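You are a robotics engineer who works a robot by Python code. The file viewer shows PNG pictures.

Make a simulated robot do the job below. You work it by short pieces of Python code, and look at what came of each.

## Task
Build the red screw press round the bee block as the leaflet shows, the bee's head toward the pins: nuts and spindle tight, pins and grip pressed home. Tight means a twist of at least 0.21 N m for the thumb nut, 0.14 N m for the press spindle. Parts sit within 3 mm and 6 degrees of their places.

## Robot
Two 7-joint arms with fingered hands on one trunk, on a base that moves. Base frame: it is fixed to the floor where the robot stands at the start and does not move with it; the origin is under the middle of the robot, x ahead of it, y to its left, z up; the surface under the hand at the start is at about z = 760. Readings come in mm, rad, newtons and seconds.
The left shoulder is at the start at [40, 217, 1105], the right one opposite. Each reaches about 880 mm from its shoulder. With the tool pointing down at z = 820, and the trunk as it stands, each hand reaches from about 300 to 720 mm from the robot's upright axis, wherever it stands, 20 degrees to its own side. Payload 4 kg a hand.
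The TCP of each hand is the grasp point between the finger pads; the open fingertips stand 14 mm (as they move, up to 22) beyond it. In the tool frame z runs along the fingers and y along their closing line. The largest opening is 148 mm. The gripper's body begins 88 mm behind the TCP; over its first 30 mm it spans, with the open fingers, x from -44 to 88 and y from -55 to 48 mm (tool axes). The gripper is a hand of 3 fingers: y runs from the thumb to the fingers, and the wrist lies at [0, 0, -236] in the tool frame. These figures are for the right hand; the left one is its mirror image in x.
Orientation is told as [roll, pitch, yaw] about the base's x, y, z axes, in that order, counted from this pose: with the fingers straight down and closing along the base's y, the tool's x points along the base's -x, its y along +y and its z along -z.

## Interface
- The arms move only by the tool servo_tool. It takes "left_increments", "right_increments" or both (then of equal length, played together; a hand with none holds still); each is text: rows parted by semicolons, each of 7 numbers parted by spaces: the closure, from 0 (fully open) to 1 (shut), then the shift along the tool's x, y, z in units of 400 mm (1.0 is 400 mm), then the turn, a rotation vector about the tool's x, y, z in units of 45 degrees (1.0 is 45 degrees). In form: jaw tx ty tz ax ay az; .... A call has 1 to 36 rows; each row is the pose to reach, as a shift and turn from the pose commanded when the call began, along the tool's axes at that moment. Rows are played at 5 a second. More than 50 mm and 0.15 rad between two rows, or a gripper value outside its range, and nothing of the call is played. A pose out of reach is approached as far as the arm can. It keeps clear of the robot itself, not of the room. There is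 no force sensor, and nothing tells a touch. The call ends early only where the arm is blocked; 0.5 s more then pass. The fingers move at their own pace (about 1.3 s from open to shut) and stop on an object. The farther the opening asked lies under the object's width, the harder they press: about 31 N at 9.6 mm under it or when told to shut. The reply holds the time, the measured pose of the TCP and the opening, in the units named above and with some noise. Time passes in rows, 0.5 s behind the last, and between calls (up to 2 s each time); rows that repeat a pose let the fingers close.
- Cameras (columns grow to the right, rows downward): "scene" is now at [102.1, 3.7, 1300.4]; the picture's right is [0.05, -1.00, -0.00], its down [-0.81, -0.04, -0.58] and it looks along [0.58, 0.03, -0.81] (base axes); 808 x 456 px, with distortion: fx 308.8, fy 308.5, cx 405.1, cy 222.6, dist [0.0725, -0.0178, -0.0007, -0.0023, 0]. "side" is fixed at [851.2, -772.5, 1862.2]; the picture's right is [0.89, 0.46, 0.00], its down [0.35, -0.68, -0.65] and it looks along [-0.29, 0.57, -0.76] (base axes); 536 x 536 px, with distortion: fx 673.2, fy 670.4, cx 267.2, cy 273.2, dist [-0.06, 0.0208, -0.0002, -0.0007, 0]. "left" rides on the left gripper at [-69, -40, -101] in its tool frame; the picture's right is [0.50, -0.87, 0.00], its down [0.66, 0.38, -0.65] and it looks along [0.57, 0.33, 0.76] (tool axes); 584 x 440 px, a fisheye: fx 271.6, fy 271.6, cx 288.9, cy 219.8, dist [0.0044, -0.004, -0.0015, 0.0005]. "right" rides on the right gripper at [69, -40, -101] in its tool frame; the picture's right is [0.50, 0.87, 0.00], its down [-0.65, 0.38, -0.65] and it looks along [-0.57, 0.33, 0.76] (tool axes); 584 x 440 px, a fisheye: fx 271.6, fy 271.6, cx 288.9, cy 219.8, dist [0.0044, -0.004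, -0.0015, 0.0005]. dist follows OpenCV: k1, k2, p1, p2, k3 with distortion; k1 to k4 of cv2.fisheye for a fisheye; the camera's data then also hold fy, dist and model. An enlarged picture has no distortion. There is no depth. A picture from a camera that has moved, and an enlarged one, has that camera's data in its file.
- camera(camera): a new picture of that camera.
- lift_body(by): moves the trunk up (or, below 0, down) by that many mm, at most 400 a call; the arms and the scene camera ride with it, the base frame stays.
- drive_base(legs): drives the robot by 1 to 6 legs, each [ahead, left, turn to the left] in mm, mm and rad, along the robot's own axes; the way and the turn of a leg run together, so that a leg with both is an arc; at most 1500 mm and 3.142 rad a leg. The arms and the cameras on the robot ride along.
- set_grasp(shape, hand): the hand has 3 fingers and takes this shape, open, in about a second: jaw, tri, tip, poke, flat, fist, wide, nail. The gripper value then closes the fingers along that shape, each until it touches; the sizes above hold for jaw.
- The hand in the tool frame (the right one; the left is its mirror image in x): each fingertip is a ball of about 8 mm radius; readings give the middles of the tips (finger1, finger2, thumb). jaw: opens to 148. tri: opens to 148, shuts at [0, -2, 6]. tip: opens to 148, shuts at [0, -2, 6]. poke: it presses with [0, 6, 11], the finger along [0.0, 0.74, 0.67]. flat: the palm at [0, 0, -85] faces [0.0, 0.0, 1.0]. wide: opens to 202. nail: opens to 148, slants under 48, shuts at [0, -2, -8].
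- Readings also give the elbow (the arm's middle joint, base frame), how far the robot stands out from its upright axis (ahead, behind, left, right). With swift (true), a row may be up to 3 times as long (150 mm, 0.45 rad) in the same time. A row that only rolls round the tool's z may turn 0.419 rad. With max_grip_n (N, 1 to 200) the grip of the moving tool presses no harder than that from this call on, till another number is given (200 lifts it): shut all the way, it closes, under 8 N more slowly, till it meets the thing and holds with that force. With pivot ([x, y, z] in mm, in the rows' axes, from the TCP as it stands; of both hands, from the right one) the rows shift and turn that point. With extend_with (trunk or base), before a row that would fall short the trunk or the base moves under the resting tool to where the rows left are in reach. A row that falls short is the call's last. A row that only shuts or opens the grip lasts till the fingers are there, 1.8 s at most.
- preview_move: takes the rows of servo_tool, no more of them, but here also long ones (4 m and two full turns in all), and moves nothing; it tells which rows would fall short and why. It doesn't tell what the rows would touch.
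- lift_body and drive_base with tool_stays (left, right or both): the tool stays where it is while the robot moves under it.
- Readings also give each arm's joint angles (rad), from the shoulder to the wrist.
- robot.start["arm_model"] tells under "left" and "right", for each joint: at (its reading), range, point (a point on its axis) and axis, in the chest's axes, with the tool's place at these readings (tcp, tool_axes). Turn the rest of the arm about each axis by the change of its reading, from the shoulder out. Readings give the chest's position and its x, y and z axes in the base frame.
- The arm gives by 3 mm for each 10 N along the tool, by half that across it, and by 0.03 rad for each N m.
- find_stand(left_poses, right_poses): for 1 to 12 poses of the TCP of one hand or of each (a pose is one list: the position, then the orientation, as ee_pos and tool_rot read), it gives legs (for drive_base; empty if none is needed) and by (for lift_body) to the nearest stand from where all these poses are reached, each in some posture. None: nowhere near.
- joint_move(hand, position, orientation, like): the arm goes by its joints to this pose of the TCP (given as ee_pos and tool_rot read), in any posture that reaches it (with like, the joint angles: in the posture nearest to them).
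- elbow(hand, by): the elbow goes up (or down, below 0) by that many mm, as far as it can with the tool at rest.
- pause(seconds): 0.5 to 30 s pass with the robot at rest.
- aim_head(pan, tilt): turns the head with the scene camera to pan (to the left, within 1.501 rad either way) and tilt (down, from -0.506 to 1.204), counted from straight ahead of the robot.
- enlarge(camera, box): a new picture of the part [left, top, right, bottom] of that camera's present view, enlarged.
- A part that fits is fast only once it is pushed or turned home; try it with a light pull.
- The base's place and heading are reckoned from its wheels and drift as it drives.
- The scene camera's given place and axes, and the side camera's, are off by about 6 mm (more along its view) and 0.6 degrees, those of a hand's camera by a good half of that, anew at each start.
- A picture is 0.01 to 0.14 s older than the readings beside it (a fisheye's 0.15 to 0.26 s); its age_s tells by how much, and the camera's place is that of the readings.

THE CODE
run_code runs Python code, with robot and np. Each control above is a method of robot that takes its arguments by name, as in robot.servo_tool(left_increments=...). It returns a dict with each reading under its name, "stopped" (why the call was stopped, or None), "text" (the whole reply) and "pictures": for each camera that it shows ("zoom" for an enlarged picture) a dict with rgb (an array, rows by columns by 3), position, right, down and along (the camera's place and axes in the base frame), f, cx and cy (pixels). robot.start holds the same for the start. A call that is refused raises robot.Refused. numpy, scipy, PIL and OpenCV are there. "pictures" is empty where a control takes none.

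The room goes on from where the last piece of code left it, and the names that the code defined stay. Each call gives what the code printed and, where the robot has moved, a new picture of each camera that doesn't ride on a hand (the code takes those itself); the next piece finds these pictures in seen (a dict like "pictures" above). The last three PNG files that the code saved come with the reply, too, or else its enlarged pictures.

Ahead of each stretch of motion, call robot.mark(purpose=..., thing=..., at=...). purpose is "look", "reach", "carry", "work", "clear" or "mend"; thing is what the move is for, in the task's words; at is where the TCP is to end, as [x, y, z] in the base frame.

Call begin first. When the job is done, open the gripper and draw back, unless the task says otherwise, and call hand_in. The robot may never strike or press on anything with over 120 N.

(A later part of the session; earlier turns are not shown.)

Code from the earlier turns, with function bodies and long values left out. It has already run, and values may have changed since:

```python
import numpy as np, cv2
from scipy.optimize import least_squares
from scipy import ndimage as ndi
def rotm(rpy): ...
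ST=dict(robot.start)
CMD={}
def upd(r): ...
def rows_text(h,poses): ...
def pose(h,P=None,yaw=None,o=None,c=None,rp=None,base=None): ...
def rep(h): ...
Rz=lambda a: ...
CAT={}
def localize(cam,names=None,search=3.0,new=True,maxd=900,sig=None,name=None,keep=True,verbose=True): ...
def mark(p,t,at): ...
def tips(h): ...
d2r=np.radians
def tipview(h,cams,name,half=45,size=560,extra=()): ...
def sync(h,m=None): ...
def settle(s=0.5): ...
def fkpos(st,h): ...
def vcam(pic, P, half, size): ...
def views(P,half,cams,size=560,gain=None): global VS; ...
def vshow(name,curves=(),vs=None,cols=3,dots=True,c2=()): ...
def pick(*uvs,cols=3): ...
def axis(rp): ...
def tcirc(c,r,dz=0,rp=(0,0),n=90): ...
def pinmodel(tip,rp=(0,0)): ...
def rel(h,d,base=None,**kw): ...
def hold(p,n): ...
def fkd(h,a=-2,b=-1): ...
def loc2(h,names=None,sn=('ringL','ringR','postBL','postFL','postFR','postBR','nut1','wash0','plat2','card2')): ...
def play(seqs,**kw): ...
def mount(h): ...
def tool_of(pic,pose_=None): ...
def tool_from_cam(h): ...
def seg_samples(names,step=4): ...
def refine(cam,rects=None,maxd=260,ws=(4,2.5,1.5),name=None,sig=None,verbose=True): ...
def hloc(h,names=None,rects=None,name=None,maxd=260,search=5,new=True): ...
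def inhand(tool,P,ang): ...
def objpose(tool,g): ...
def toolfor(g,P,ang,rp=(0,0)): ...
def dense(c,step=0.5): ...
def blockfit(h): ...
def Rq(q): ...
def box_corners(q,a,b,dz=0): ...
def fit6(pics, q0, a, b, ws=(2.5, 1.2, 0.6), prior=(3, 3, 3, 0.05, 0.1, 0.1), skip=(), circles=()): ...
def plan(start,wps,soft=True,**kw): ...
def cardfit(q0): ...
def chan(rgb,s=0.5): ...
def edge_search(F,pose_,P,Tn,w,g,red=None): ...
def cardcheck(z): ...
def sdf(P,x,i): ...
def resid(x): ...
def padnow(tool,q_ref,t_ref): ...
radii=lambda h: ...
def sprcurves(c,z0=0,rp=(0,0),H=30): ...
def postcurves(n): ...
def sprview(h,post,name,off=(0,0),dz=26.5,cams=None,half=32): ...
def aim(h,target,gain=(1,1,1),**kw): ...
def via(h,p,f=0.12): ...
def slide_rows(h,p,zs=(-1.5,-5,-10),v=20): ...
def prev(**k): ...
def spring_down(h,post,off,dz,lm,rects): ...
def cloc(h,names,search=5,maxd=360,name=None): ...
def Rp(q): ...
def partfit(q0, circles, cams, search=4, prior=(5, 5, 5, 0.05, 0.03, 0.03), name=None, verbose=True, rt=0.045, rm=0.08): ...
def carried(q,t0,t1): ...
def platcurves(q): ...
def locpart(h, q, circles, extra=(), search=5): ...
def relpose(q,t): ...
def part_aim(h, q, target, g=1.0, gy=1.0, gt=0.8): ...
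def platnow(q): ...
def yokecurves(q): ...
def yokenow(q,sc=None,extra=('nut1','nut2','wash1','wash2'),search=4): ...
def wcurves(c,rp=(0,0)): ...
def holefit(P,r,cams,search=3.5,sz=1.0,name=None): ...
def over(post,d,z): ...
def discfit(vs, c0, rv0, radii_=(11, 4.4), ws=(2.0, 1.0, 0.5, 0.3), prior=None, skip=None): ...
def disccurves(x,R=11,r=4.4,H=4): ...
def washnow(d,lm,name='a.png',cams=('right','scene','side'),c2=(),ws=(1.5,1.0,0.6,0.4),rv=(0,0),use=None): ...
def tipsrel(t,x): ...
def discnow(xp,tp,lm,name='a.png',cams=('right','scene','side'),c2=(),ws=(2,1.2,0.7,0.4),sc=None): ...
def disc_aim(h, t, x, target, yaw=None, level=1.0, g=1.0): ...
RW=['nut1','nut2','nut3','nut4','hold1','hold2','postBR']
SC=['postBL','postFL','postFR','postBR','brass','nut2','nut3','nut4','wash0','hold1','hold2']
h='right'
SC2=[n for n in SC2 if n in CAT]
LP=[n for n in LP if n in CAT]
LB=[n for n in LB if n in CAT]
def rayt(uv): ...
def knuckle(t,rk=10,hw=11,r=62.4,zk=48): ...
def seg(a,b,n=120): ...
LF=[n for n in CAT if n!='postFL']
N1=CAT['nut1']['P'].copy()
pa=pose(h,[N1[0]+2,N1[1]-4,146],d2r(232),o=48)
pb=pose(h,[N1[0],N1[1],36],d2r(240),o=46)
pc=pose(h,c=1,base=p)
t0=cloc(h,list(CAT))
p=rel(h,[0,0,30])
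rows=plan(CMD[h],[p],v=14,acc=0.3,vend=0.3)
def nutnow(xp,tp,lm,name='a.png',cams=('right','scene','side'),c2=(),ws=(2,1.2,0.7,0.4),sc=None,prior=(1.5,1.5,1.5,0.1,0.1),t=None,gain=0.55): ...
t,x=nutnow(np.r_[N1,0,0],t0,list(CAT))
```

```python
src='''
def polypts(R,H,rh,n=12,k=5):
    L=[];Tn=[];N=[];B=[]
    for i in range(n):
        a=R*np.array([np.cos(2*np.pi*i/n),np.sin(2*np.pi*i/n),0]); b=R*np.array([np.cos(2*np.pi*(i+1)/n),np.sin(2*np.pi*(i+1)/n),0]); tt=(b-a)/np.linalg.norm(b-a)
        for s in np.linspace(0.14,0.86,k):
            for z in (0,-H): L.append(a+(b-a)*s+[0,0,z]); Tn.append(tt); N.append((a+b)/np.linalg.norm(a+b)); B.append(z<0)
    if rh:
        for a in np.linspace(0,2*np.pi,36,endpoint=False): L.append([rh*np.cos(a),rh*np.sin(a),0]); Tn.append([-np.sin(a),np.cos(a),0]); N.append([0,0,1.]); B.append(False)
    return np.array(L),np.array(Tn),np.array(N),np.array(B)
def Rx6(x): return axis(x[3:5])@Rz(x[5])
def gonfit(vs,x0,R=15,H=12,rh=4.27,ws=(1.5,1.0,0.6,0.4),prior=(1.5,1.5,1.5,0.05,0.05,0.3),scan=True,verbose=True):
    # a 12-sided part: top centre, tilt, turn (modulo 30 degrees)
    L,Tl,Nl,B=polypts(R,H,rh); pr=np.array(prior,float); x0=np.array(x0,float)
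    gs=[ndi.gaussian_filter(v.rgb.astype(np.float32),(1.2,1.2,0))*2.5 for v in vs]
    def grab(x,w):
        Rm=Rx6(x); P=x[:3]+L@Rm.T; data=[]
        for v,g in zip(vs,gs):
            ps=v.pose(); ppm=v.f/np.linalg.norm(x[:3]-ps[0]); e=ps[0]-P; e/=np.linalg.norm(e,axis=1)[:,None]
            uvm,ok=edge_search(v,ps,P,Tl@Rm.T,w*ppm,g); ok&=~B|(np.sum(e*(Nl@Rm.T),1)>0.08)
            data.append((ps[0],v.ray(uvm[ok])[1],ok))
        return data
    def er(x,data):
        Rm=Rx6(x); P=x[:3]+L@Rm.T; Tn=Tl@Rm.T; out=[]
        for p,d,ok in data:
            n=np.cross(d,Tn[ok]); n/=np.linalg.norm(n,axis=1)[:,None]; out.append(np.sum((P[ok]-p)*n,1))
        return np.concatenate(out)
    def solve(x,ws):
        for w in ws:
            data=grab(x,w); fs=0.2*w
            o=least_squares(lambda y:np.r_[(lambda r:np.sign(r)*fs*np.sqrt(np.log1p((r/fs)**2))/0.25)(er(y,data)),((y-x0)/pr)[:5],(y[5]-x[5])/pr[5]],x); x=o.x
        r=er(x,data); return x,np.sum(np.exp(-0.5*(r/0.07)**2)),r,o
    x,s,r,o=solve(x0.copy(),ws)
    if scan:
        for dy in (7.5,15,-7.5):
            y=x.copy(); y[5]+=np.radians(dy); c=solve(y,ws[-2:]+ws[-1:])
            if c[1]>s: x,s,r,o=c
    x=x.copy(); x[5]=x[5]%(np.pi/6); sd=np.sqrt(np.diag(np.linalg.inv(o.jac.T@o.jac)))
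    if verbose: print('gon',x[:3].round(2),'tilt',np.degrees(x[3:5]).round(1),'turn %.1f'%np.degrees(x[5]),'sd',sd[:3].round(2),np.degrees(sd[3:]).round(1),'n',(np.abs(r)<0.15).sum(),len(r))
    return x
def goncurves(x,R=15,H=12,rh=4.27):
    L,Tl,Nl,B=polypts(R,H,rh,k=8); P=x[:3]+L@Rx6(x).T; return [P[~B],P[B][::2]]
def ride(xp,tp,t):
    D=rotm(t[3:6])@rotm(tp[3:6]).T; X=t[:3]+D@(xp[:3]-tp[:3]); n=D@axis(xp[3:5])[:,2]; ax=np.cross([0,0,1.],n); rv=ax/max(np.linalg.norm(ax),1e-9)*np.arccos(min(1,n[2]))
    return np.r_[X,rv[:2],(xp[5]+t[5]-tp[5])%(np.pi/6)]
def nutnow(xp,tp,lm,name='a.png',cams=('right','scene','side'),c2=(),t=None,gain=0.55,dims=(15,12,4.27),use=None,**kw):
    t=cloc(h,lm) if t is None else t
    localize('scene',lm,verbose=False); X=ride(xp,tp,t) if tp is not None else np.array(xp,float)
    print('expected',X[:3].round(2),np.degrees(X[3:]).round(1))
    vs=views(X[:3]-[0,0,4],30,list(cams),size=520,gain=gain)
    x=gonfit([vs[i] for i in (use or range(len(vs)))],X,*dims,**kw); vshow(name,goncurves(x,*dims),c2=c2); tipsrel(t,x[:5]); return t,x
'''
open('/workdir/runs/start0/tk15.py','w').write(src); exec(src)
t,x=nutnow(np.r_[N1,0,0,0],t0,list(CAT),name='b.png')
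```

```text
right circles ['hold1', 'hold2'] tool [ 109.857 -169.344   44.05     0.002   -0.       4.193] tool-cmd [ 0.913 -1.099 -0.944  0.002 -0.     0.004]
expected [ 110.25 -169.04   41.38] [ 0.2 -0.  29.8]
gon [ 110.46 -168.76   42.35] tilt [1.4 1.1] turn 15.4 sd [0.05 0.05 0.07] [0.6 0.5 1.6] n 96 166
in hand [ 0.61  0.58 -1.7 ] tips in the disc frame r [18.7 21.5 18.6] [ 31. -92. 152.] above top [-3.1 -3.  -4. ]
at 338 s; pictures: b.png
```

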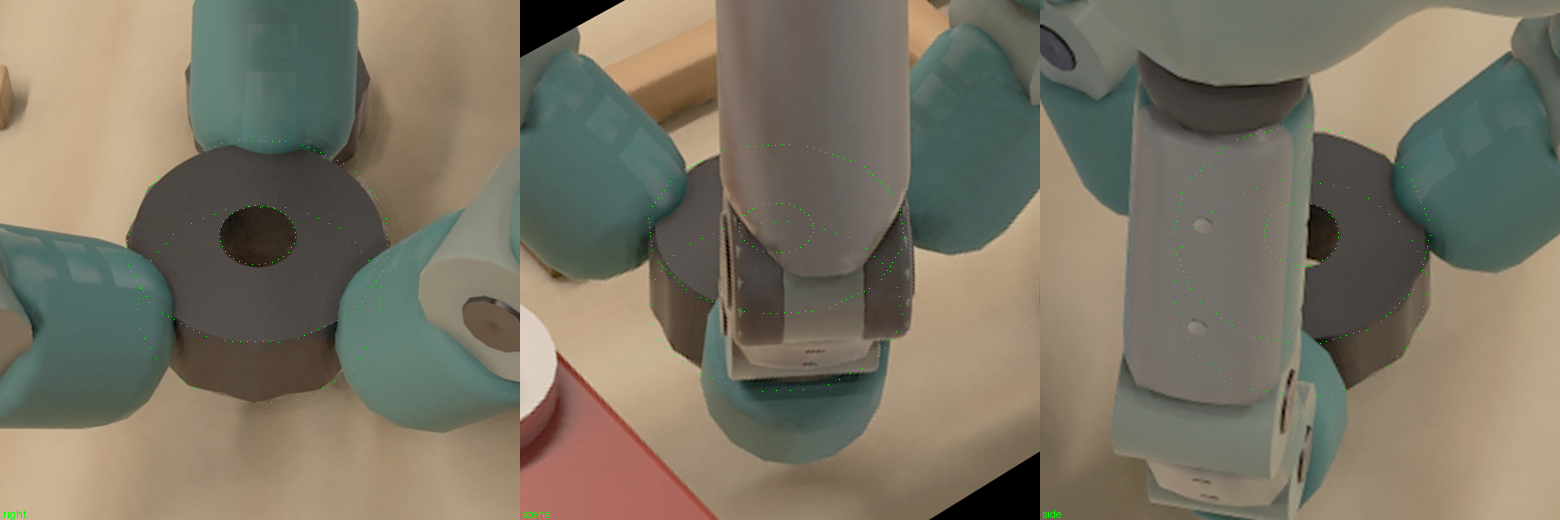

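```python
N3=CAT['nut3']['P']
vs=views(N3-[0,0,4],22,['scene','side'],size=700,gain=0.55)
for R in (14.6,14.8,15.0):
    y=gonfit(vs,np.r_[N3,0,0,0],R,12,4.27,prior=(.3,.3,.3,.01,.01,.3))
y=gonfit(vs,np.r_[N3,0,0,0],15,12,4.27,prior=(.3,.3,.3,.01,.01,.3),scan=False)
vshow('a.png',goncurves(y))
vs=views(x[:3]-[0,0,4],22,['right','side'],size=700,gain=0.55)
y=gonfit(vs,np.r_[x[:5],0],scan=False); vshow('b.png',goncurves(y))
```

```text
gon [ 110.   -281.86   12.05] tilt [0.  0.1] turn 0.0 sd [0.04 0.04 0.05] [0.3 0.3 1.1] n 194 239
gon [ 109.99 -281.87   12.09] tilt [0.3 0.4] turn 20.1 sd [0.04 0.04 0.06] [0.3 0.3 1.4] n 151 241
gon [ 110.   -281.86   12.04] tilt [0.3 0.4] turn 11.4 sd [0.05 0.05 0.07] [0.4 0.4 1.3] n 134 239
gon [ 110.04 -281.97   12.02] tilt [0.3 0.6] turn 29.1 sd [0.05 0.05 0.06] [0.4 0.4 1.4] n 120 232
gon [ 110.39 -168.69   42.45] tilt [2.2 1.8] turn 1.3 sd [0.06 0.06 0.09] [0.6 0.7 1.5] n 93 131
at 338 s; pictures: a.png, b.png
```

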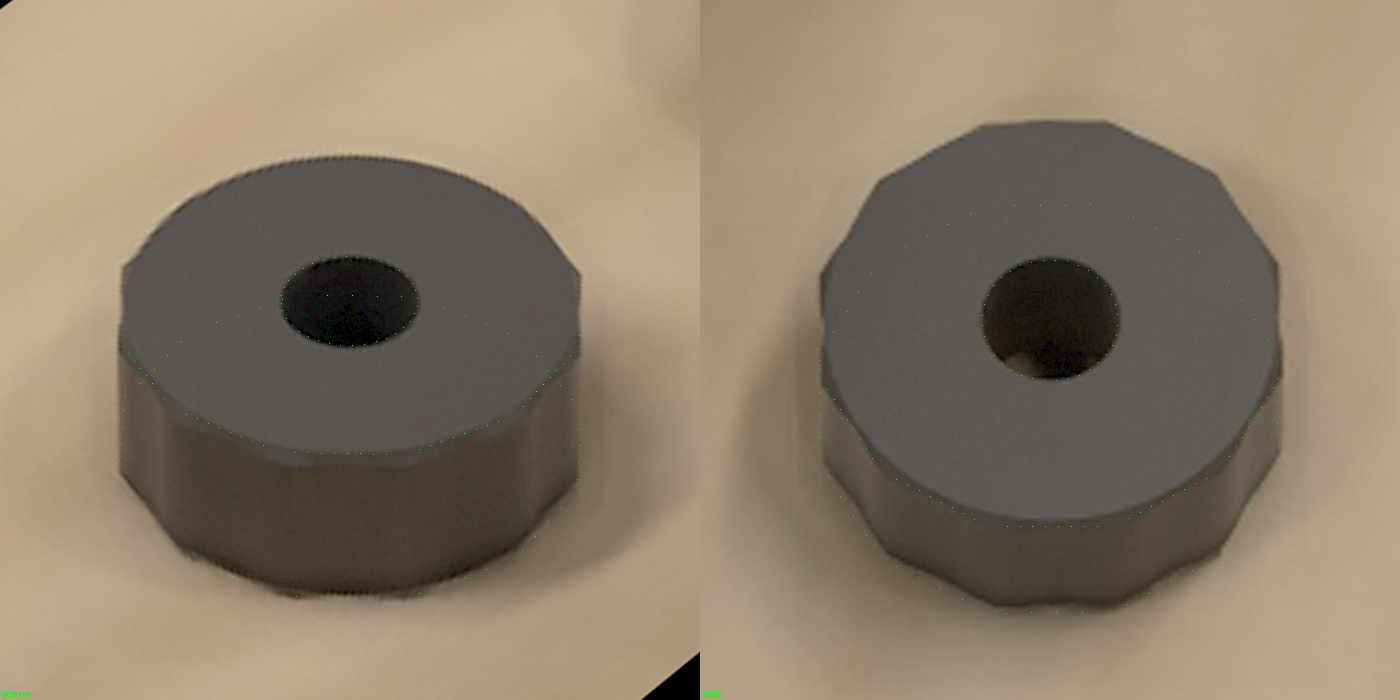

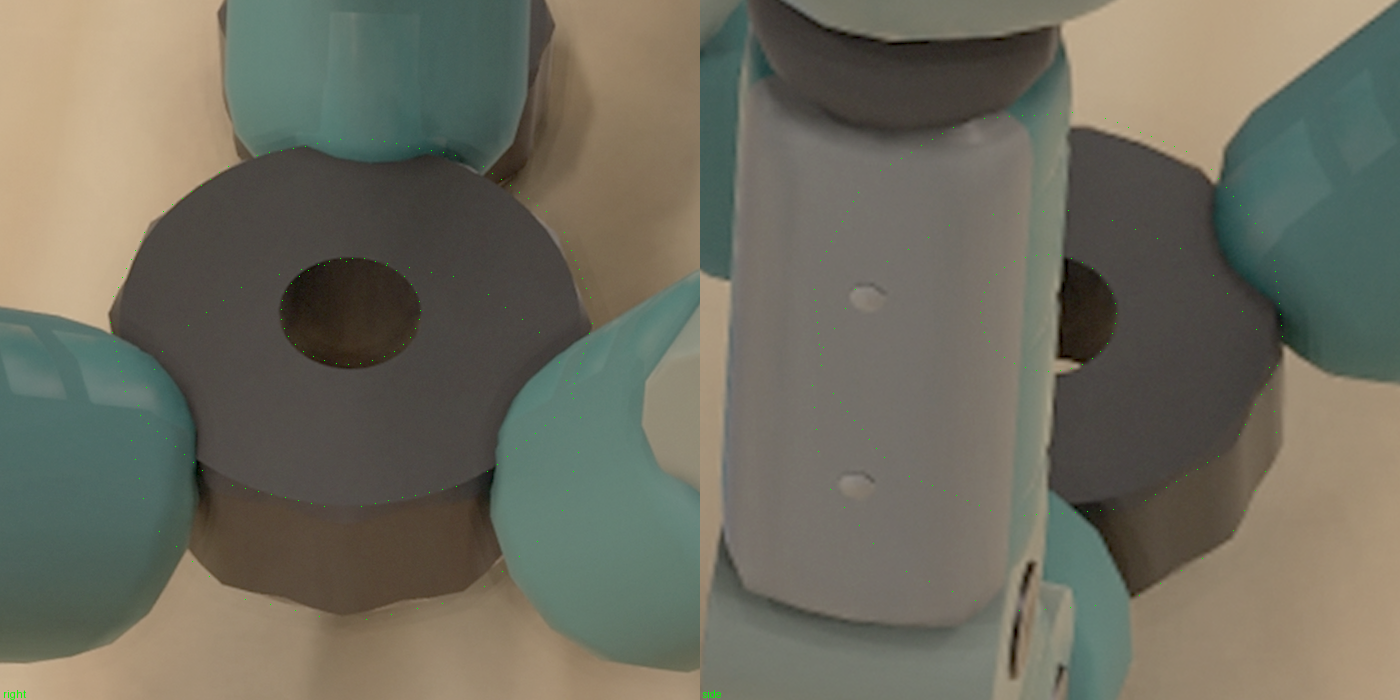

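```python
src='''
def polypts(R,H,rh,n=12,k=3,Rv=None):
    Rv=Rv or R*0.94; L=[];Tn=[];N=[];B=[]
    vt=lambda i:(R if i%2==0 else Rv)*np.array([np.cos(np.pi*i/n),np.sin(np.pi*i/n),0])
    for i in range(2*n):
        a,b=vt(i),vt(i+1); tt=(b-a)/np.linalg.norm(b-a)
        for s in np.linspace(0.2,0.8,k): L.append(a+(b-a)*s+[0,0,-H]); Tn.append(tt); N.append((a+b)/np.linalg.norm(a+b)); B.append(True)
    for r,m in ((rh,36),(Rv,60)):
        if r:
            for a in np.linspace(0,2*np.pi,m,endpoint=False): L.append([r*np.cos(a),r*np.sin(a),0]); Tn.append([-np.sin(a),np.cos(a),0]); N.append([0,0,1.]); B.append(False)
    return np.array(L),np.array(Tn),np.array(N),np.array(B)
def goncurves(x,R=15,H=12,rh=4.27):
    L,Tl,Nl,B=polypts(R,H,rh,k=5); P=x[:3]+L@Rx6(x).T; return [P[~B],P[B]]
'''
open('/workdir/runs/start0/tk16.py','w').write(src); exec(src)
vs=views(N3-[0,0,4],22,['scene','side'],size=700,gain=0.55)
for R,H in ((14.8,12),(15.0,12),(15,11.6),(15.1,12)):
    y=gonfit(vs,np.r_[N3,0,0,0],R,H,4.27,prior=(.3,.3,.3,.03,.03,.3))
t,x=nutnow(np.r_[N1,0,0,0],t0,list(CAT),name='b.png')
```

```text
gon [ 110.   -281.88   12.02] tilt [0.1 0. ] turn 25.6 sd [0.04 0.04 0.04] [0.3 0.3 0.7] n 189 247
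gon [ 110.   -281.86   12.05] tilt [0.1 0. ] turn 29.3 sd [0.04 0.03 0.04] [0.3 0.3 1. ] n 208 257
gon [ 109.98 -281.88   12.03] tilt [ 0.  -0.2] turn 29.6 sd [0.04 0.04 0.05] [0.3 0.3 0.9] n 213 253
gon [ 110.   -281.86   12.06] tilt [0.1 0.2] turn 25.6 sd [0.04 0.03 0.04] [0.3 0.3 1.1] n 203 250
right circles ['hold1', 'hold2'] tool [ 109.861 -169.339   44.056    0.002   -0.       4.193] tool-cmd [ 0.917 -1.094 -0.939  0.002 -0.     0.004]
expected [ 110.25 -169.04   41.38] [ 0.2 -0.  29.8]
gon [ 110.46 -168.68   42.28] tilt [ 0.  -0.3] turn 26.5 sd [0.04 0.04 0.06] [0.4 0.5 1.4] n 140 182
in hand [ 0.6   0.65 -1.77] tips in the disc frame r [18.6 21.5 18.7] [ 31. -92. 152.] above top [-3.2 -3.4 -3.3]
at 338 s; pictures: b.png
```

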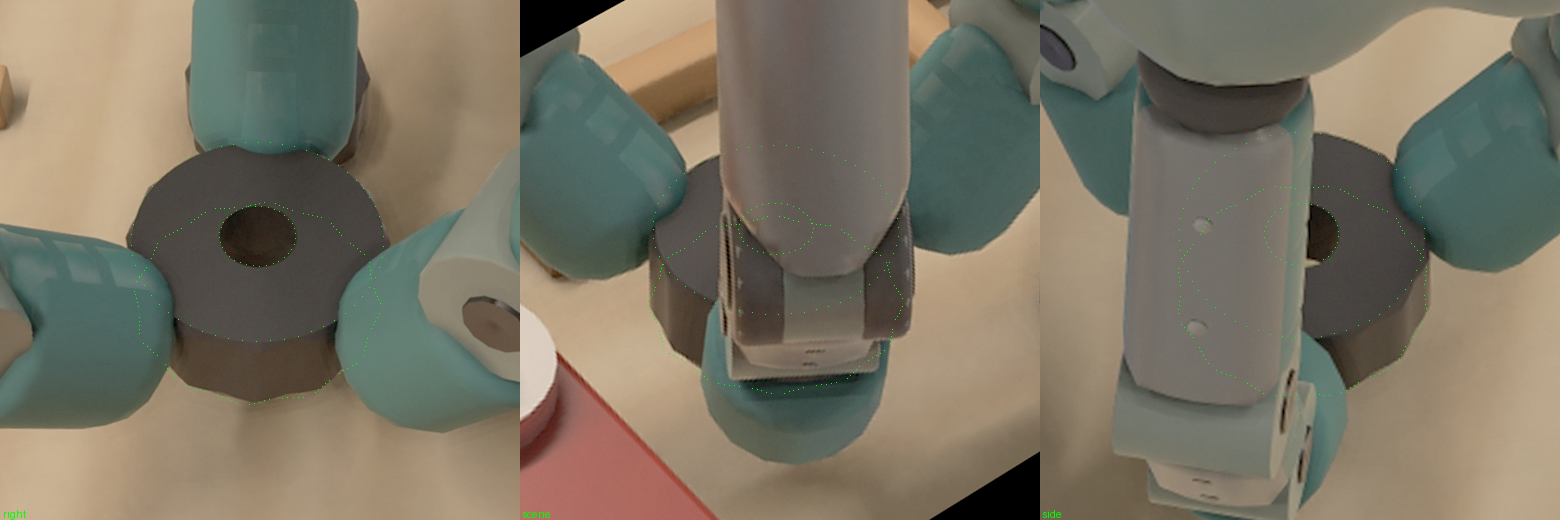

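```python
PBR=CAT['postBR']['P']; ND=(15,11.7,4.27)
pA=disc_aim(h,t,x,[PBR[0],PBR[1],137],yaw=d2r(286),level=0.0)
p1=pose(h,[104,-163,150],d2r(268)); 
rows=plan(CMD[h],[p1,pA],v=36,acc=0.3,rnd=30); prev(right=rows)
mark('carry','thumb nut',pA); play({h:rows}); rep(h); print(radii(h))
LF=[n for n in CAT if n!='postBR']
t,x=nutnow(x,t,LF,c2=postcurves('postBR'),dims=ND)
```

```text
rows {'right': 11} ok
right t340.7 uvz [ 56.58 -93.74 139.57] err [ 0.47 -1.95 -0.14] [-0.002   0.005  -0.0015] open 25.1 q [1.995, 0.766, -1.993, 1.957, -1.808, 1.607, -2.752] chest z 1096.1
[19.7, 20.7, 17.1]
right circles ['postFR', 'nut2', 'nut3', 'hold1', 'hold2'] tool [ 56.35  -94.078 140.22   -0.002   0.002   4.99 ] tool-cmd [ 0.234 -2.292  0.508 -0.002  0.002 -0.001]
expected [ 56.29 -93.19 138.45] [ 0.3  0.  12.2]
gon [ 56.73 -92.89 137.5 ] tilt [ 1.1 -0.2] turn 12.0 sd [0.05 0.04 0.05] [0.4 0.4 1.3] n 165 218
in hand [ 0.38  1.19 -2.72] tips in the disc frame r [18.4 21.3 17.8] [  75.  -49. -164.] above top [-2.4 -2.9 -2.3]
at 341 s; pictures: scene, side, a.png
```

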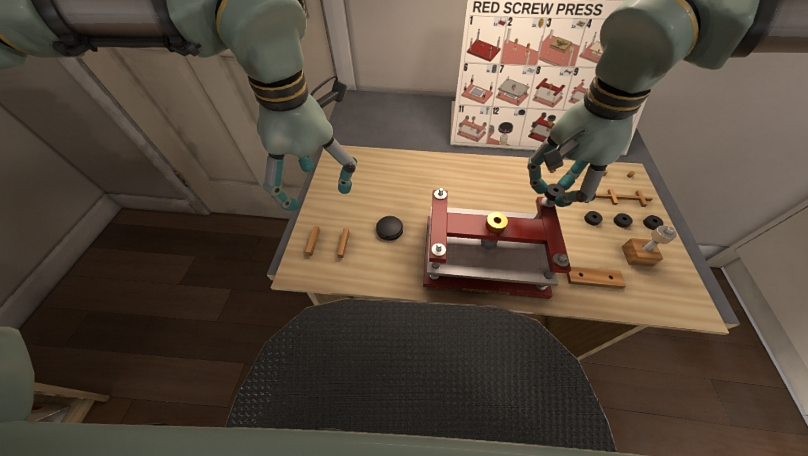

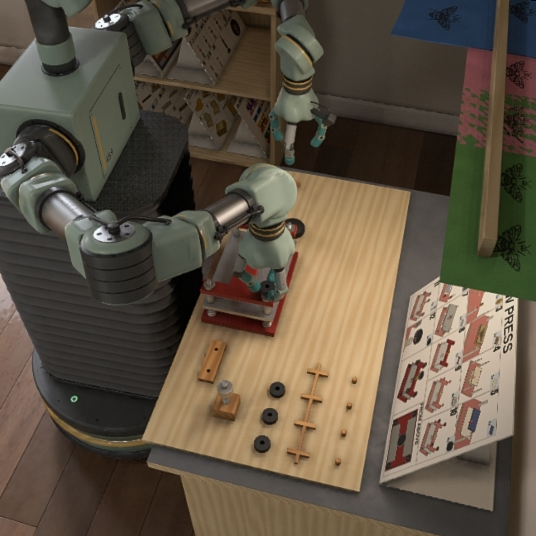

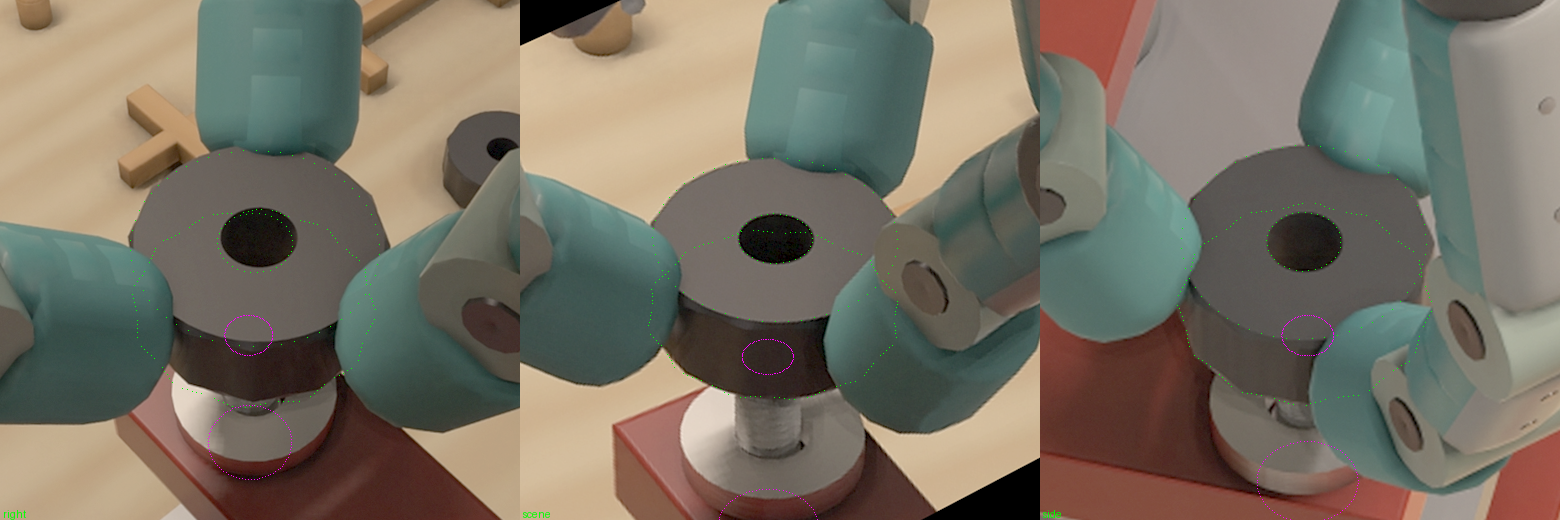

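```python
t,x=nutnow(x,t,LF,c2=postcurves('postBR'),dims=ND,name='b.png')
p=disc_aim(h,t,x,[PBR[0],PBR[1],132.5],yaw=d2r(290),level=0.0); print(p-CMD[h])
rows=plan(CMD[h],[p],v=4,acc=0.5); mark('carry','thumb nut',p); play({h:rows}); rep(h)
t,x=nutnow(x,t,LF,c2=postcurves('postBR'),dims=ND)
```

```text
right circles ['postFR', 'nut2', 'nut3', 'hold1', 'hold2'] tool [ 56.315 -94.085 140.172  -0.002   0.002   4.99 ] tool-cmd [ 0.199 -2.299  0.46  -0.002  0.002 -0.001]
expected [ 56.7  -92.9  137.46] [ 1.1 -0.2 12. ]
gon [ 56.73 -92.91 137.53] tilt [ 1.  -0.3] turn 17.2 sd [0.05 0.04 0.05] [0.4 0.4 1.2] n 170 227
in hand [ 0.42  1.18 -2.64] tips in the disc frame r [18.4 21.3 17.9] [  75.  -49. -164.] above top [-2.5 -3.  -2.4]
[ 0.3284  0.8862 -5.0331  0.      0.      0.0698  0.    ]
right t341.7 uvz [ 58.61 -92.98 134.07] err [ 2.16 -2.08 -0.6 ] [-0.005   0.     -0.0044] open 25.1 q [1.988, 0.757, -2.002, 1.951, -1.812, 1.599, -2.815] chest z 1096.1
right circles ['nut3', 'hold1', 'hold2'] tool [ 57.854 -92.865 134.858  -0.005  -0.001   5.055] tool-cmd [ 1.41  -1.965  0.179 -0.005 -0.001 -0.007]
expected [ 58.19 -91.67 132.21] [ 0.8 -0.1 20.9]
gon [ 58.22 -92.09 132.64] tilt [-0.1 -0.1] turn 22.4 sd [0.05 0.04 0.06] [0.4 0.3 1.2] n 203 258
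in hand [ 0.36  0.78 -2.22] tips in the disc frame r [18.8 21.4 17.7] [  79.  -44. -162.] above top [-2.6 -2.8 -2.9]
at 342 s; pictures: scene, side, b.png, a.png
```

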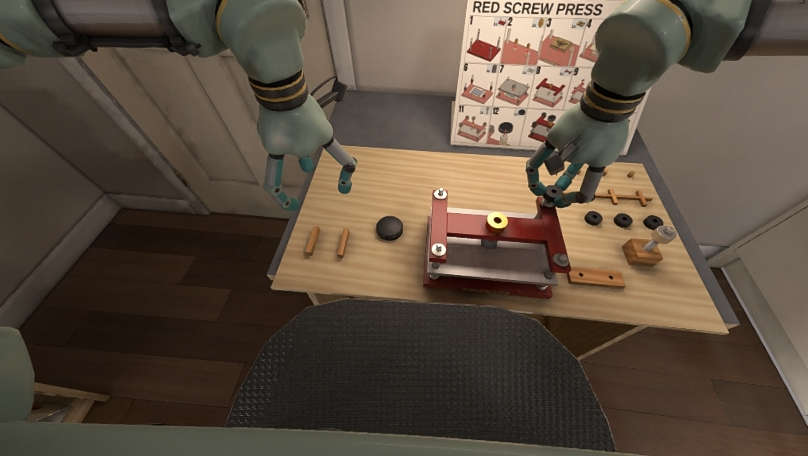

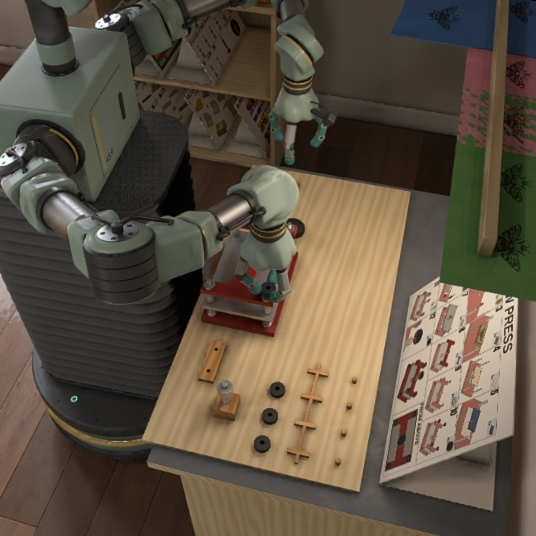

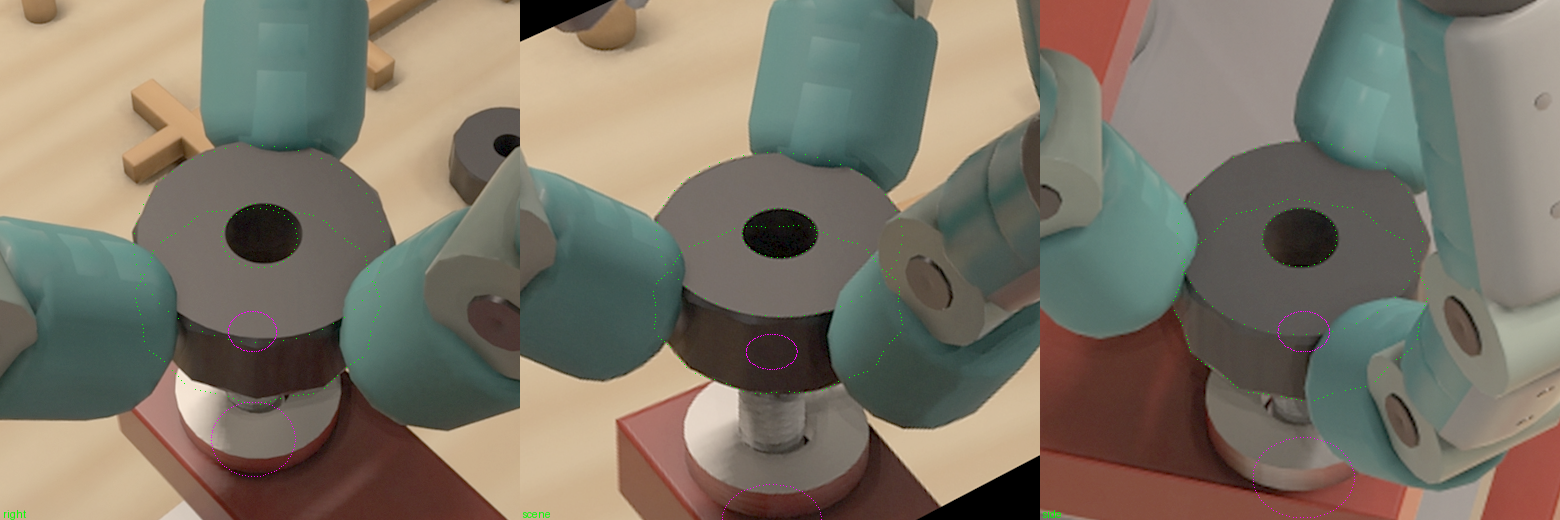

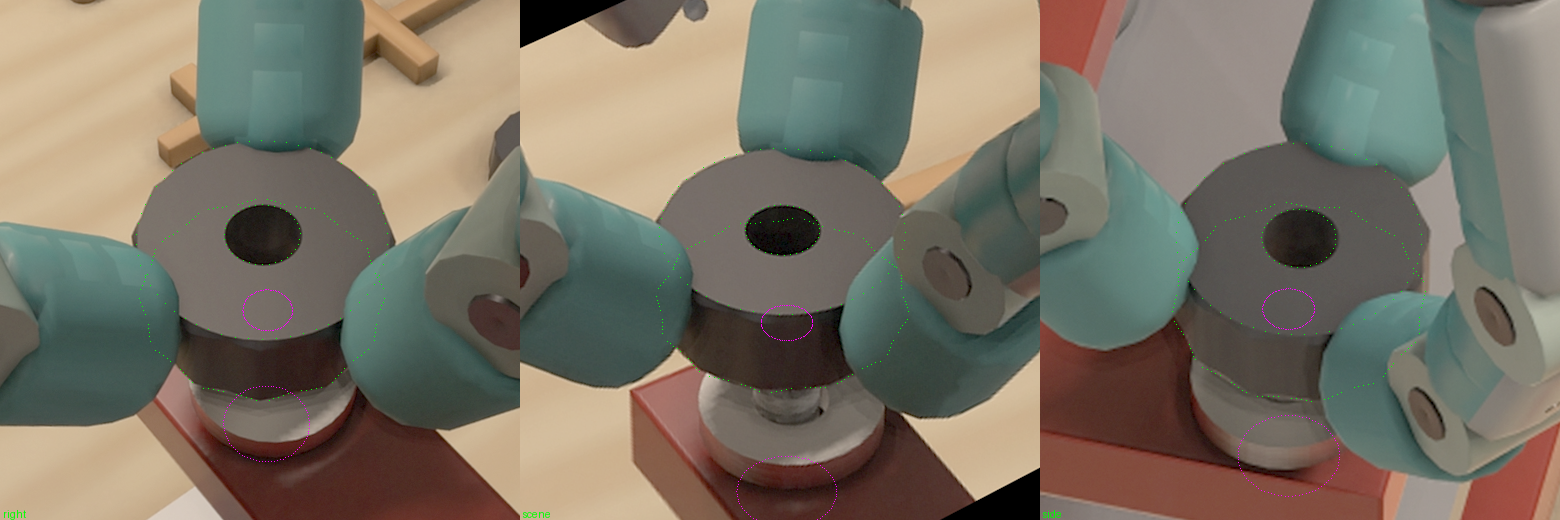

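```python
d=np.r_[PBR[:2]-x[:2],0]
rows=[rel(h,d*0.9+[0,0,-0.3]),rel(h,d+[0,0,-1.3]),rel(h,d+[0,0,-2.8]),rel(h,d+[0,0,-4.3]),rel(h,d+[0,0,-5.5])]
mark('carry','thumb nut',rows[-1]); play({h:rows}); rep(h); print(radii(h))
t,x=nutnow(x,t,LF,c2=postcurves('postBR'),dims=ND,ws=(2.5,1.5,1,0.6,0.4))
```

```text
right t343.2 uvz [ 56.79 -91.53 129.37] err [ 1.58 -0.72  0.2 ] [-0.005   0.002  -0.0044] open 25.1 q [1.976, 0.757, -2.004, 1.958, -1.82, 1.59, -2.801] chest z 1096.1
[19.7, 19.9, 17.1]
right circles ['postFR', 'nut2', 'nut3', 'hold1', 'hold2'] tool [ 56.619 -92.144 128.789  -0.006   0.      5.058] tool-cmd [ 1.411 -1.337 -0.39  -0.006  0.    -0.003]
expected [ 56.98 -91.36 126.57] [-0.  -0.1 22.6]
gon [ 57.1  -91.44 126.62] tilt [-0.1 -0.1] turn 20.0 sd [0.05 0.04 0.05] [0.4 0.3 1.1] n 218 266
in hand [ 0.48  0.71 -2.17] tips in the disc frame r [18.9 20.  17.8] [  80.  -46. -162.] above top [-2.6 -4.3 -2.9]
at 343 s; pictures: scene, side, a.png
```

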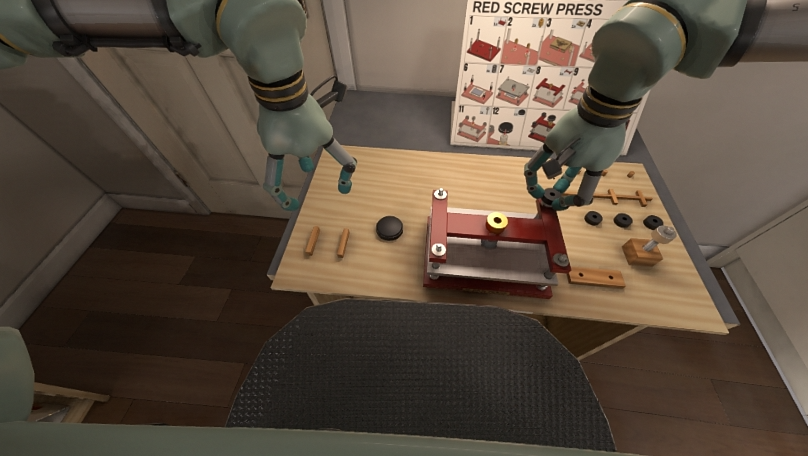

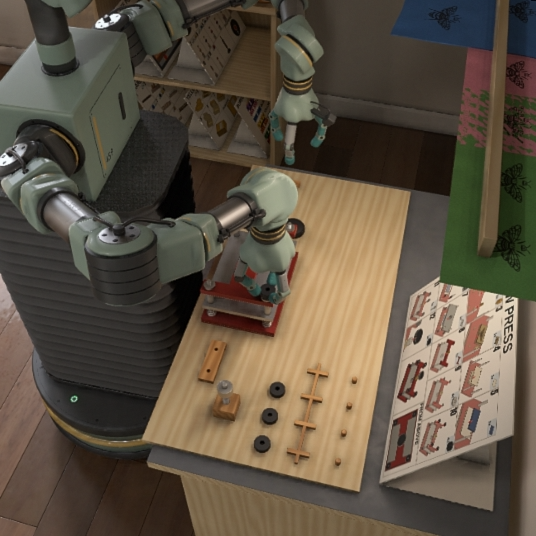

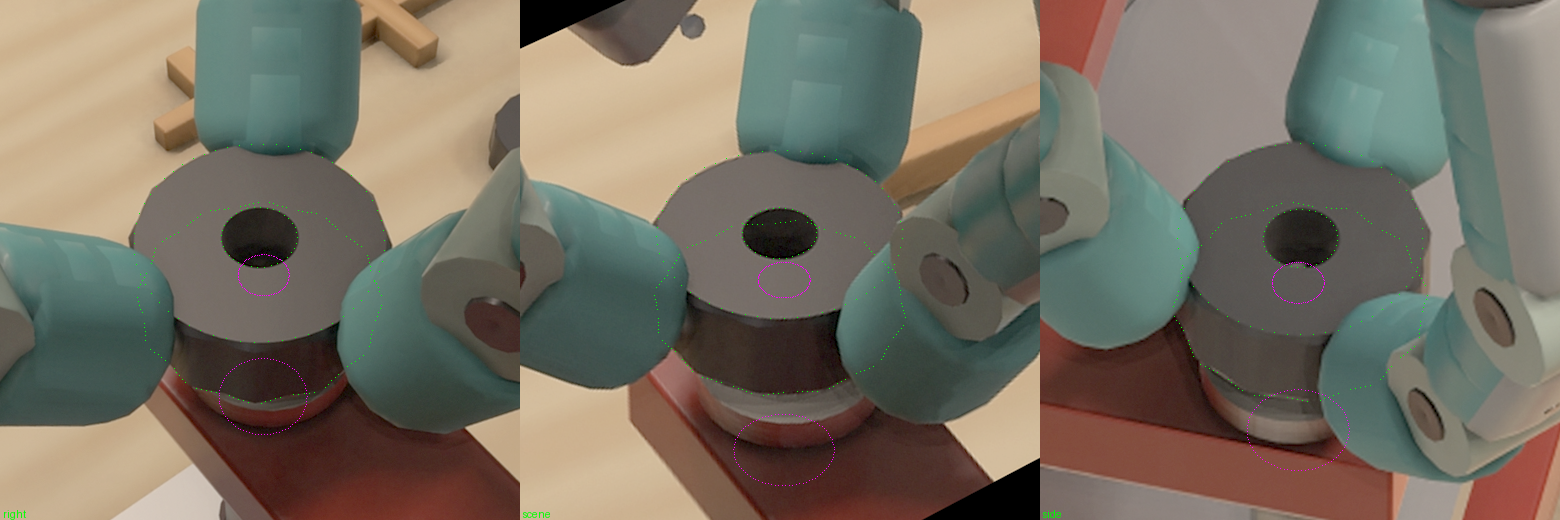

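```python
rows=[rel(h,[0,-0.2,-1.2]),rel(h,[0,-0.4,-2.5]),rel(h,[0,-0.4,-3.5])]
mark('carry','thumb nut',rows[-1]); play({h:rows}); rep(h); print(radii(h))
t,x=nutnow(x,t,LF,c2=postcurves('postBR'),dims=ND,ws=(2.5,1.5,1,0.6,0.4))
```

```text
right t344.2 uvz [ 57.1  -92.42 126.27] err [ 1.89 -1.21  0.6 ] [-0.002   0.001  -0.0014] open 24.8 q [1.97, 0.759, -2.005, 1.963, -1.829, 1.581, -2.798] chest z 1096.2
[19.7, 19.9, 17.1]
right circles ['postFR', 'nut2', 'nut3', 'hold1', 'hold2'] tool [ 56.51  -92.551 125.802  -0.005  -0.      5.057] tool-cmd [ 1.302 -1.343  0.123 -0.005 -0.    -0.004]
expected [ 56.99 -91.84 123.64] [-0.1 -0.1 20. ]
gon [ 56.99 -91.93 123.93] tilt [-0.1 -0.2] turn 21.0 sd [0.05 0.04 0.05] [0.4 0.4 1. ] n 180 264
in hand [ 0.48  0.62 -1.87] tips in the disc frame r [18.9 19.9 17.8] [  80.  -46. -162.] above top [-3.  -4.6 -3.2]
at 344 s; pictures: scene, side, a.png
```

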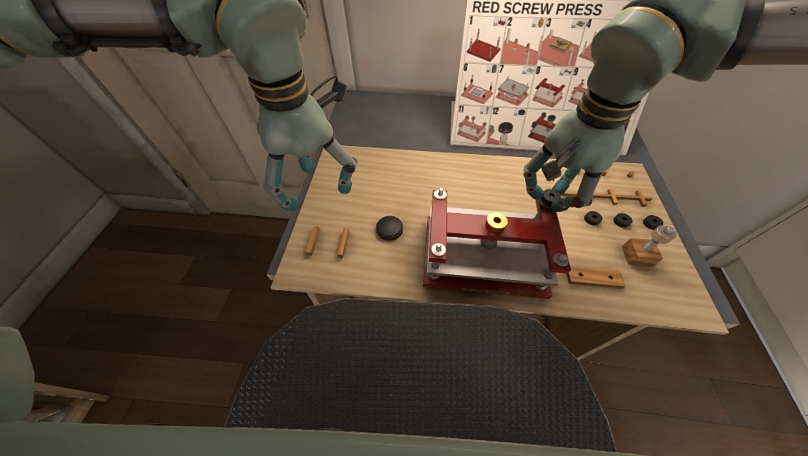

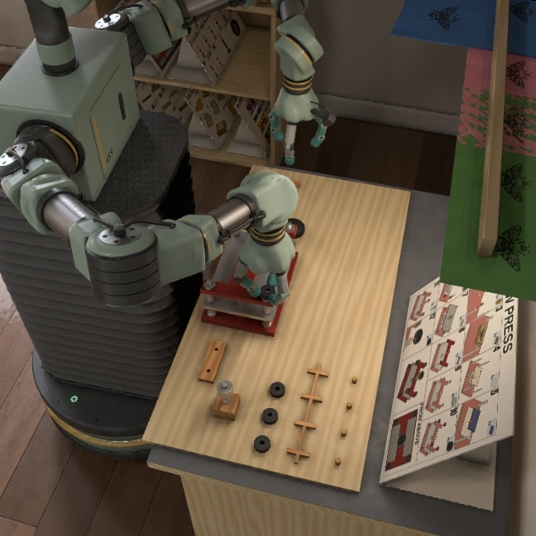

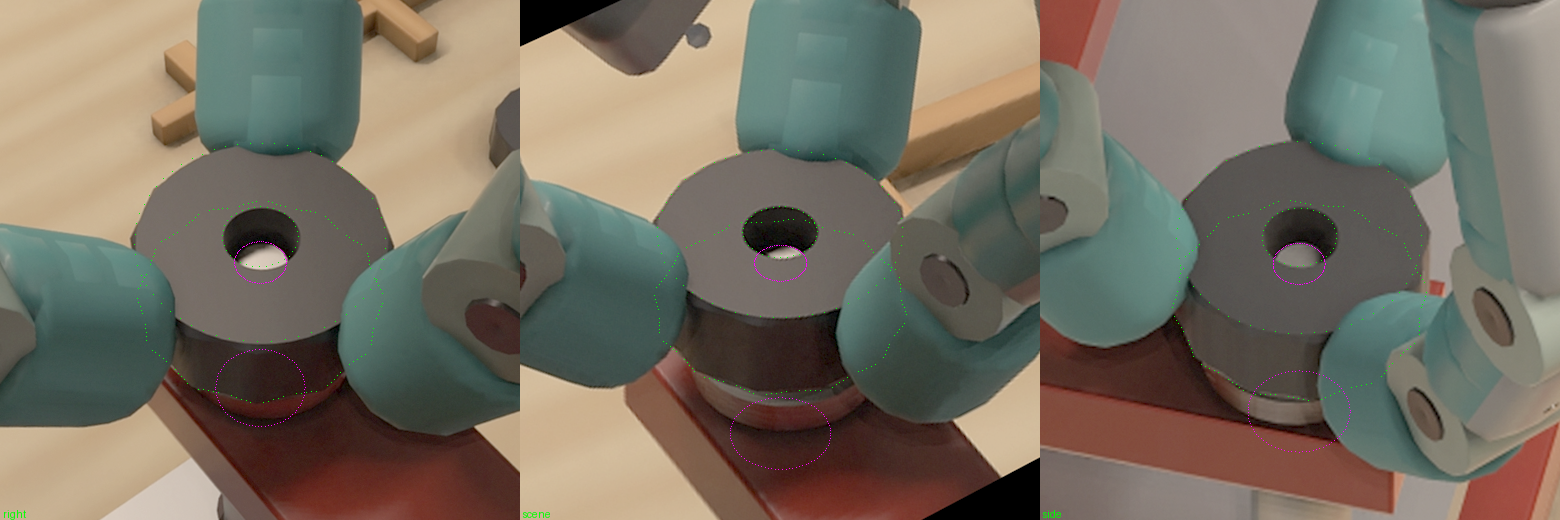

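```python
src='''
def ramp(total,mx=0.41,a=0.16):
    n=1
    while True:
        k=np.arange(n); st=np.minimum(np.minimum(a*(k+1),a*(n-k)*0.9),mx)
        if st.sum()>=abs(total): break
        n+=1
    return np.cumsum(st)/st.sum()
def twist(base,dyaw,dz=0,piv=(0,0),d=(0,0),mx=0.41,a=0.16,c=None):
    # turn about the upright through base+piv, shifting by d and dz on the way
    rows=[]; piv=np.r_[piv[:2],0.]
    for s in ramp(dyaw,mx,a):
        p=base.copy(); p[:3]+=piv-Rz(dyaw*s)@piv+np.r_[d[0],d[1],dz]*s; p[5]+=dyaw*s
        if c is not None: p[6]=c
        rows.append(p)
    return rows
'''
open('/workdir/runs/start0/tk17.py','w').write(src); exec(src)
rows=twist(CMD[h],-5.62,-1.8,x[:2]-t[:2]); prev(right=rows)
mark('work','thumb nut',rows[-1]); r=play({h:rows}); rep(h); print(radii(h))
t,x=nutnow(x,t,LF,c2=postcurves('postBR'),dims=ND,ws=(2.5,1.5,1,0.6,0.4))
```

```text
rows {'right': 16} ok
right t347.8 uvz [ 58.17 -92.67 125.97] err [ 2.48 -1.3   2.1 ] [-0.003   0.004  -0.0025] open 25.3 q [1.501, 0.798, -1.361, 1.958, -2.306, 2.157, 2.583] chest z 1098.4
[19.7, 19.4, 17.1]
right circles ['nut2', 'hold1', 'hold2', 'brass'] tool [ 57.272 -92.664 124.32   -0.002   0.003  -0.527] tool-cmd [ 1.582 -1.292  0.441 -0.002  0.003  0.031]
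expected [ 57.24 -91.87 122.46] [ 0.3 -0.1  1. ]
gon [ 57.01 -91.85 122.8 ] tilt [ 0.4 -0.8] turn 2.9 sd [0.05 0.04 0.06] [0.4 0.3 1.1] n 206 265
in hand [-0.26  0.82 -1.52] tips in the disc frame r [18.8 19.6 17.7] [ 119.   -4. -122.] above top [-3.3 -3.7 -3.4]
at 348 s; pictures: scene, side, a.png
```

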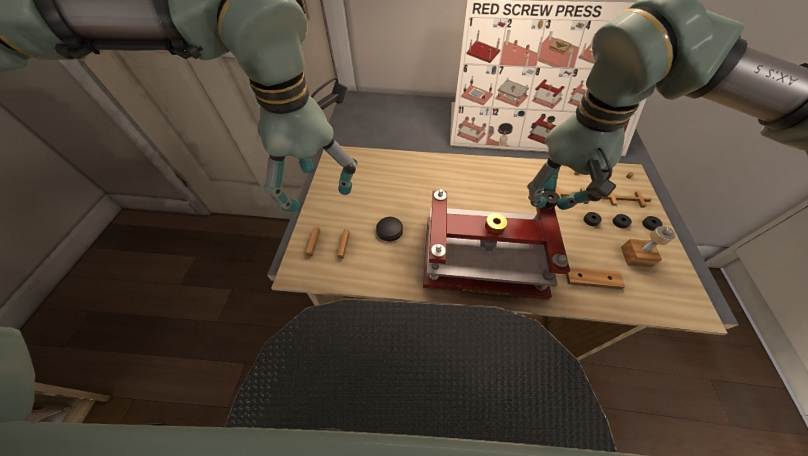

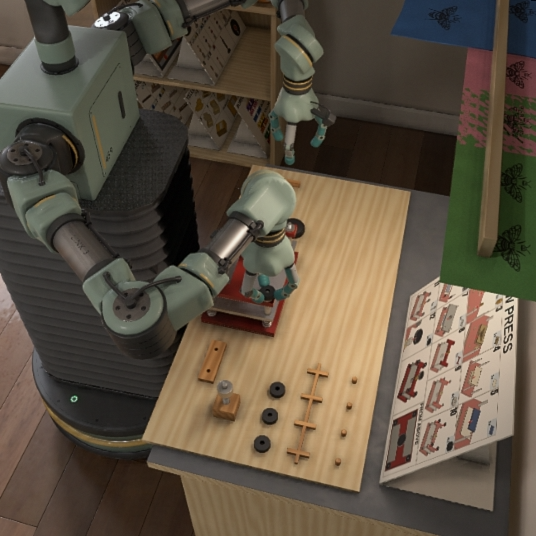

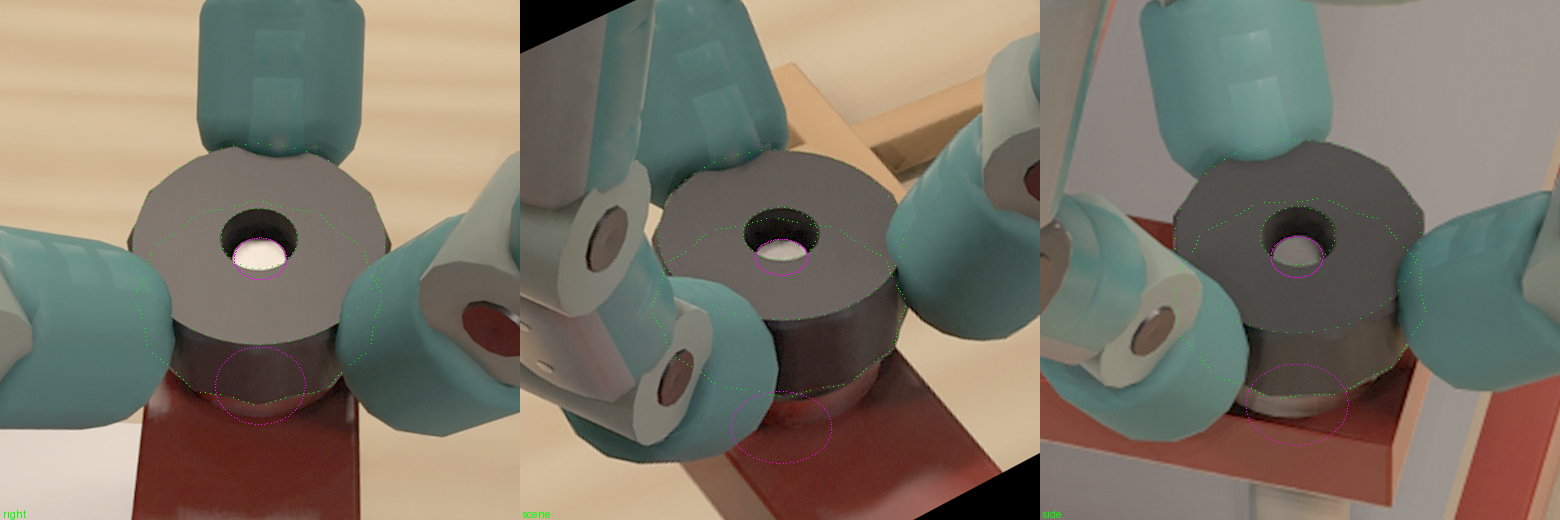

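```python
def pv(rows):
    r=robot.preview_move(**{h+'_increments':rows_text(h,rows)}); return r
for ex in (0.4,0.6,0.8,1.0):
    r=pv(twist(CMD[h],-ex)); print(ex,r['text'][:420].replace('\n',' | '))
for ex in (5.8,6.0,6.2):
    r=pv(twist(CMD[h],ex)); print(ex,r['text'][:420].replace('\n',' | '))
print(r.keys()); print([j['range'] for j in robot.start['arm_model']['right']['joints']] if 'joints' in robot.start['arm_model']['right'] else robot.start['arm_model']['right'])
```

```text
0.4 every row is in reach | right fingertips at the last pose, as now bent (base frame): [[494.0, -67.0, 889.0], [520.0, -90.0, 889.0], [488.0, -99.0, 889.0]]
0.6 every row is in reach | right fingertips at the last pose, as now bent (base frame): [[498.0, -66.0, 889.0], [519.0, -94.0, 889.0], [485.0, -96.0, 889.0]]
0.8 every row is in reach | right fingertips at the last pose, as now bent (base frame): [[502.0, -66.0, 889.0], [517.0, -97.0, 889.0], [484.0, -93.0, 889.0]]
1.0 right hand would fall short: row 5 (row 5: joint 5, 7 at its end (1 is at the shoulder); short by 2.0 mm and 0.122 rad; another posture of the arm reaches the last pose; with extend_with the robot looks for a place from which the rows are in reach) | right fingertips at the last pose, as now bent (base frame): [[505.0, -67.0, 889.0], [514.0, -100.0, 889.0], [482.0, -90.0, 889.0]]
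5.8 every row is in reach | right fingertips at the last pose, as now bent (base frame): [[495.0, -66.0, 889.0], [520.0, -92.0, 889.0], [487.0, -98.0, 889.0]]
6.0 right hand would fall short: row 17 (row 17: joint 7 at its end (1 is at the shoulder); short by 1.0 mm and 0.14 rad; another posture of the arm reaches the last pose; with extend_with the robot looks for a place from which the rows are in reach) | right fingertips at the last pose, as now bent (base frame): [[492.0, -67.0, 889.0], [520.0, -88.0, 889.0], [490.0, -100.0, 889.0]]
6.2 right hand would fall short: row 16, 17 (row 16: joint 7 at its end (1 is at the shoulder); short by 1.0 mm and 0.192 rad; another posture of the arm reaches the last pose; with extend_with the robot looks for a place from which the rows are in reach) | right fingertips at the last pose, as now bent (base frame): [[488.0, -69.0, 889.0], [520.0, -83.0, 889.0], [493.0, -102.0, 889.0]]
dict_keys(['stopped', 'text', 'right hand would fall short', 'right fingertips at the last pose, as now bent (base frame)', 'pictures'])
{'at': [1.8696, 0.70459, -1.33448, 1.95966, -2.08096, 2.38028, 2.01533], 'range': [[-1.15192, 2.96706], [-0.40143, 2.56563], [-2.56563, 2.56563], [0.03491, 2.51327], [-2.86234, 2.86234], [-2.86234, 2.86234], [-3.00197, 3.00197]], 'point': [[35.1, -146.3, 1.0], [35.1, -216.4, 1.0], [114.7, -287.4, 25.9], [316.6, -430.8, 96.5], [362.0, -357.6, 133.7], [402.8, -181.7, 189.3], [403.2, -181.7, 134.3]], 'axis': [[0.0, -1.0, 0.0001], [0.2986, -0.0001, -0.9544], [0.7271, -0.6477, 0.2276], [-0.4351, -0.1783, 0.8825], [0.2157, 0.931, 0.2945], [-0.3687, 0.7818, -0.5029], [0.0077, 0.0001, -1.0]], 'slides': [False, False, False, False, False, False, False], 'tcp': [404.6, -181.7, -46.4], 'tool_axes': [[-1.0, -0.0003, -0.0078], [-0.0003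, 1.0, 0.0001], [0.0077, 0.0001, -1.0]]}
at 348 s; pictures: scene, side
```

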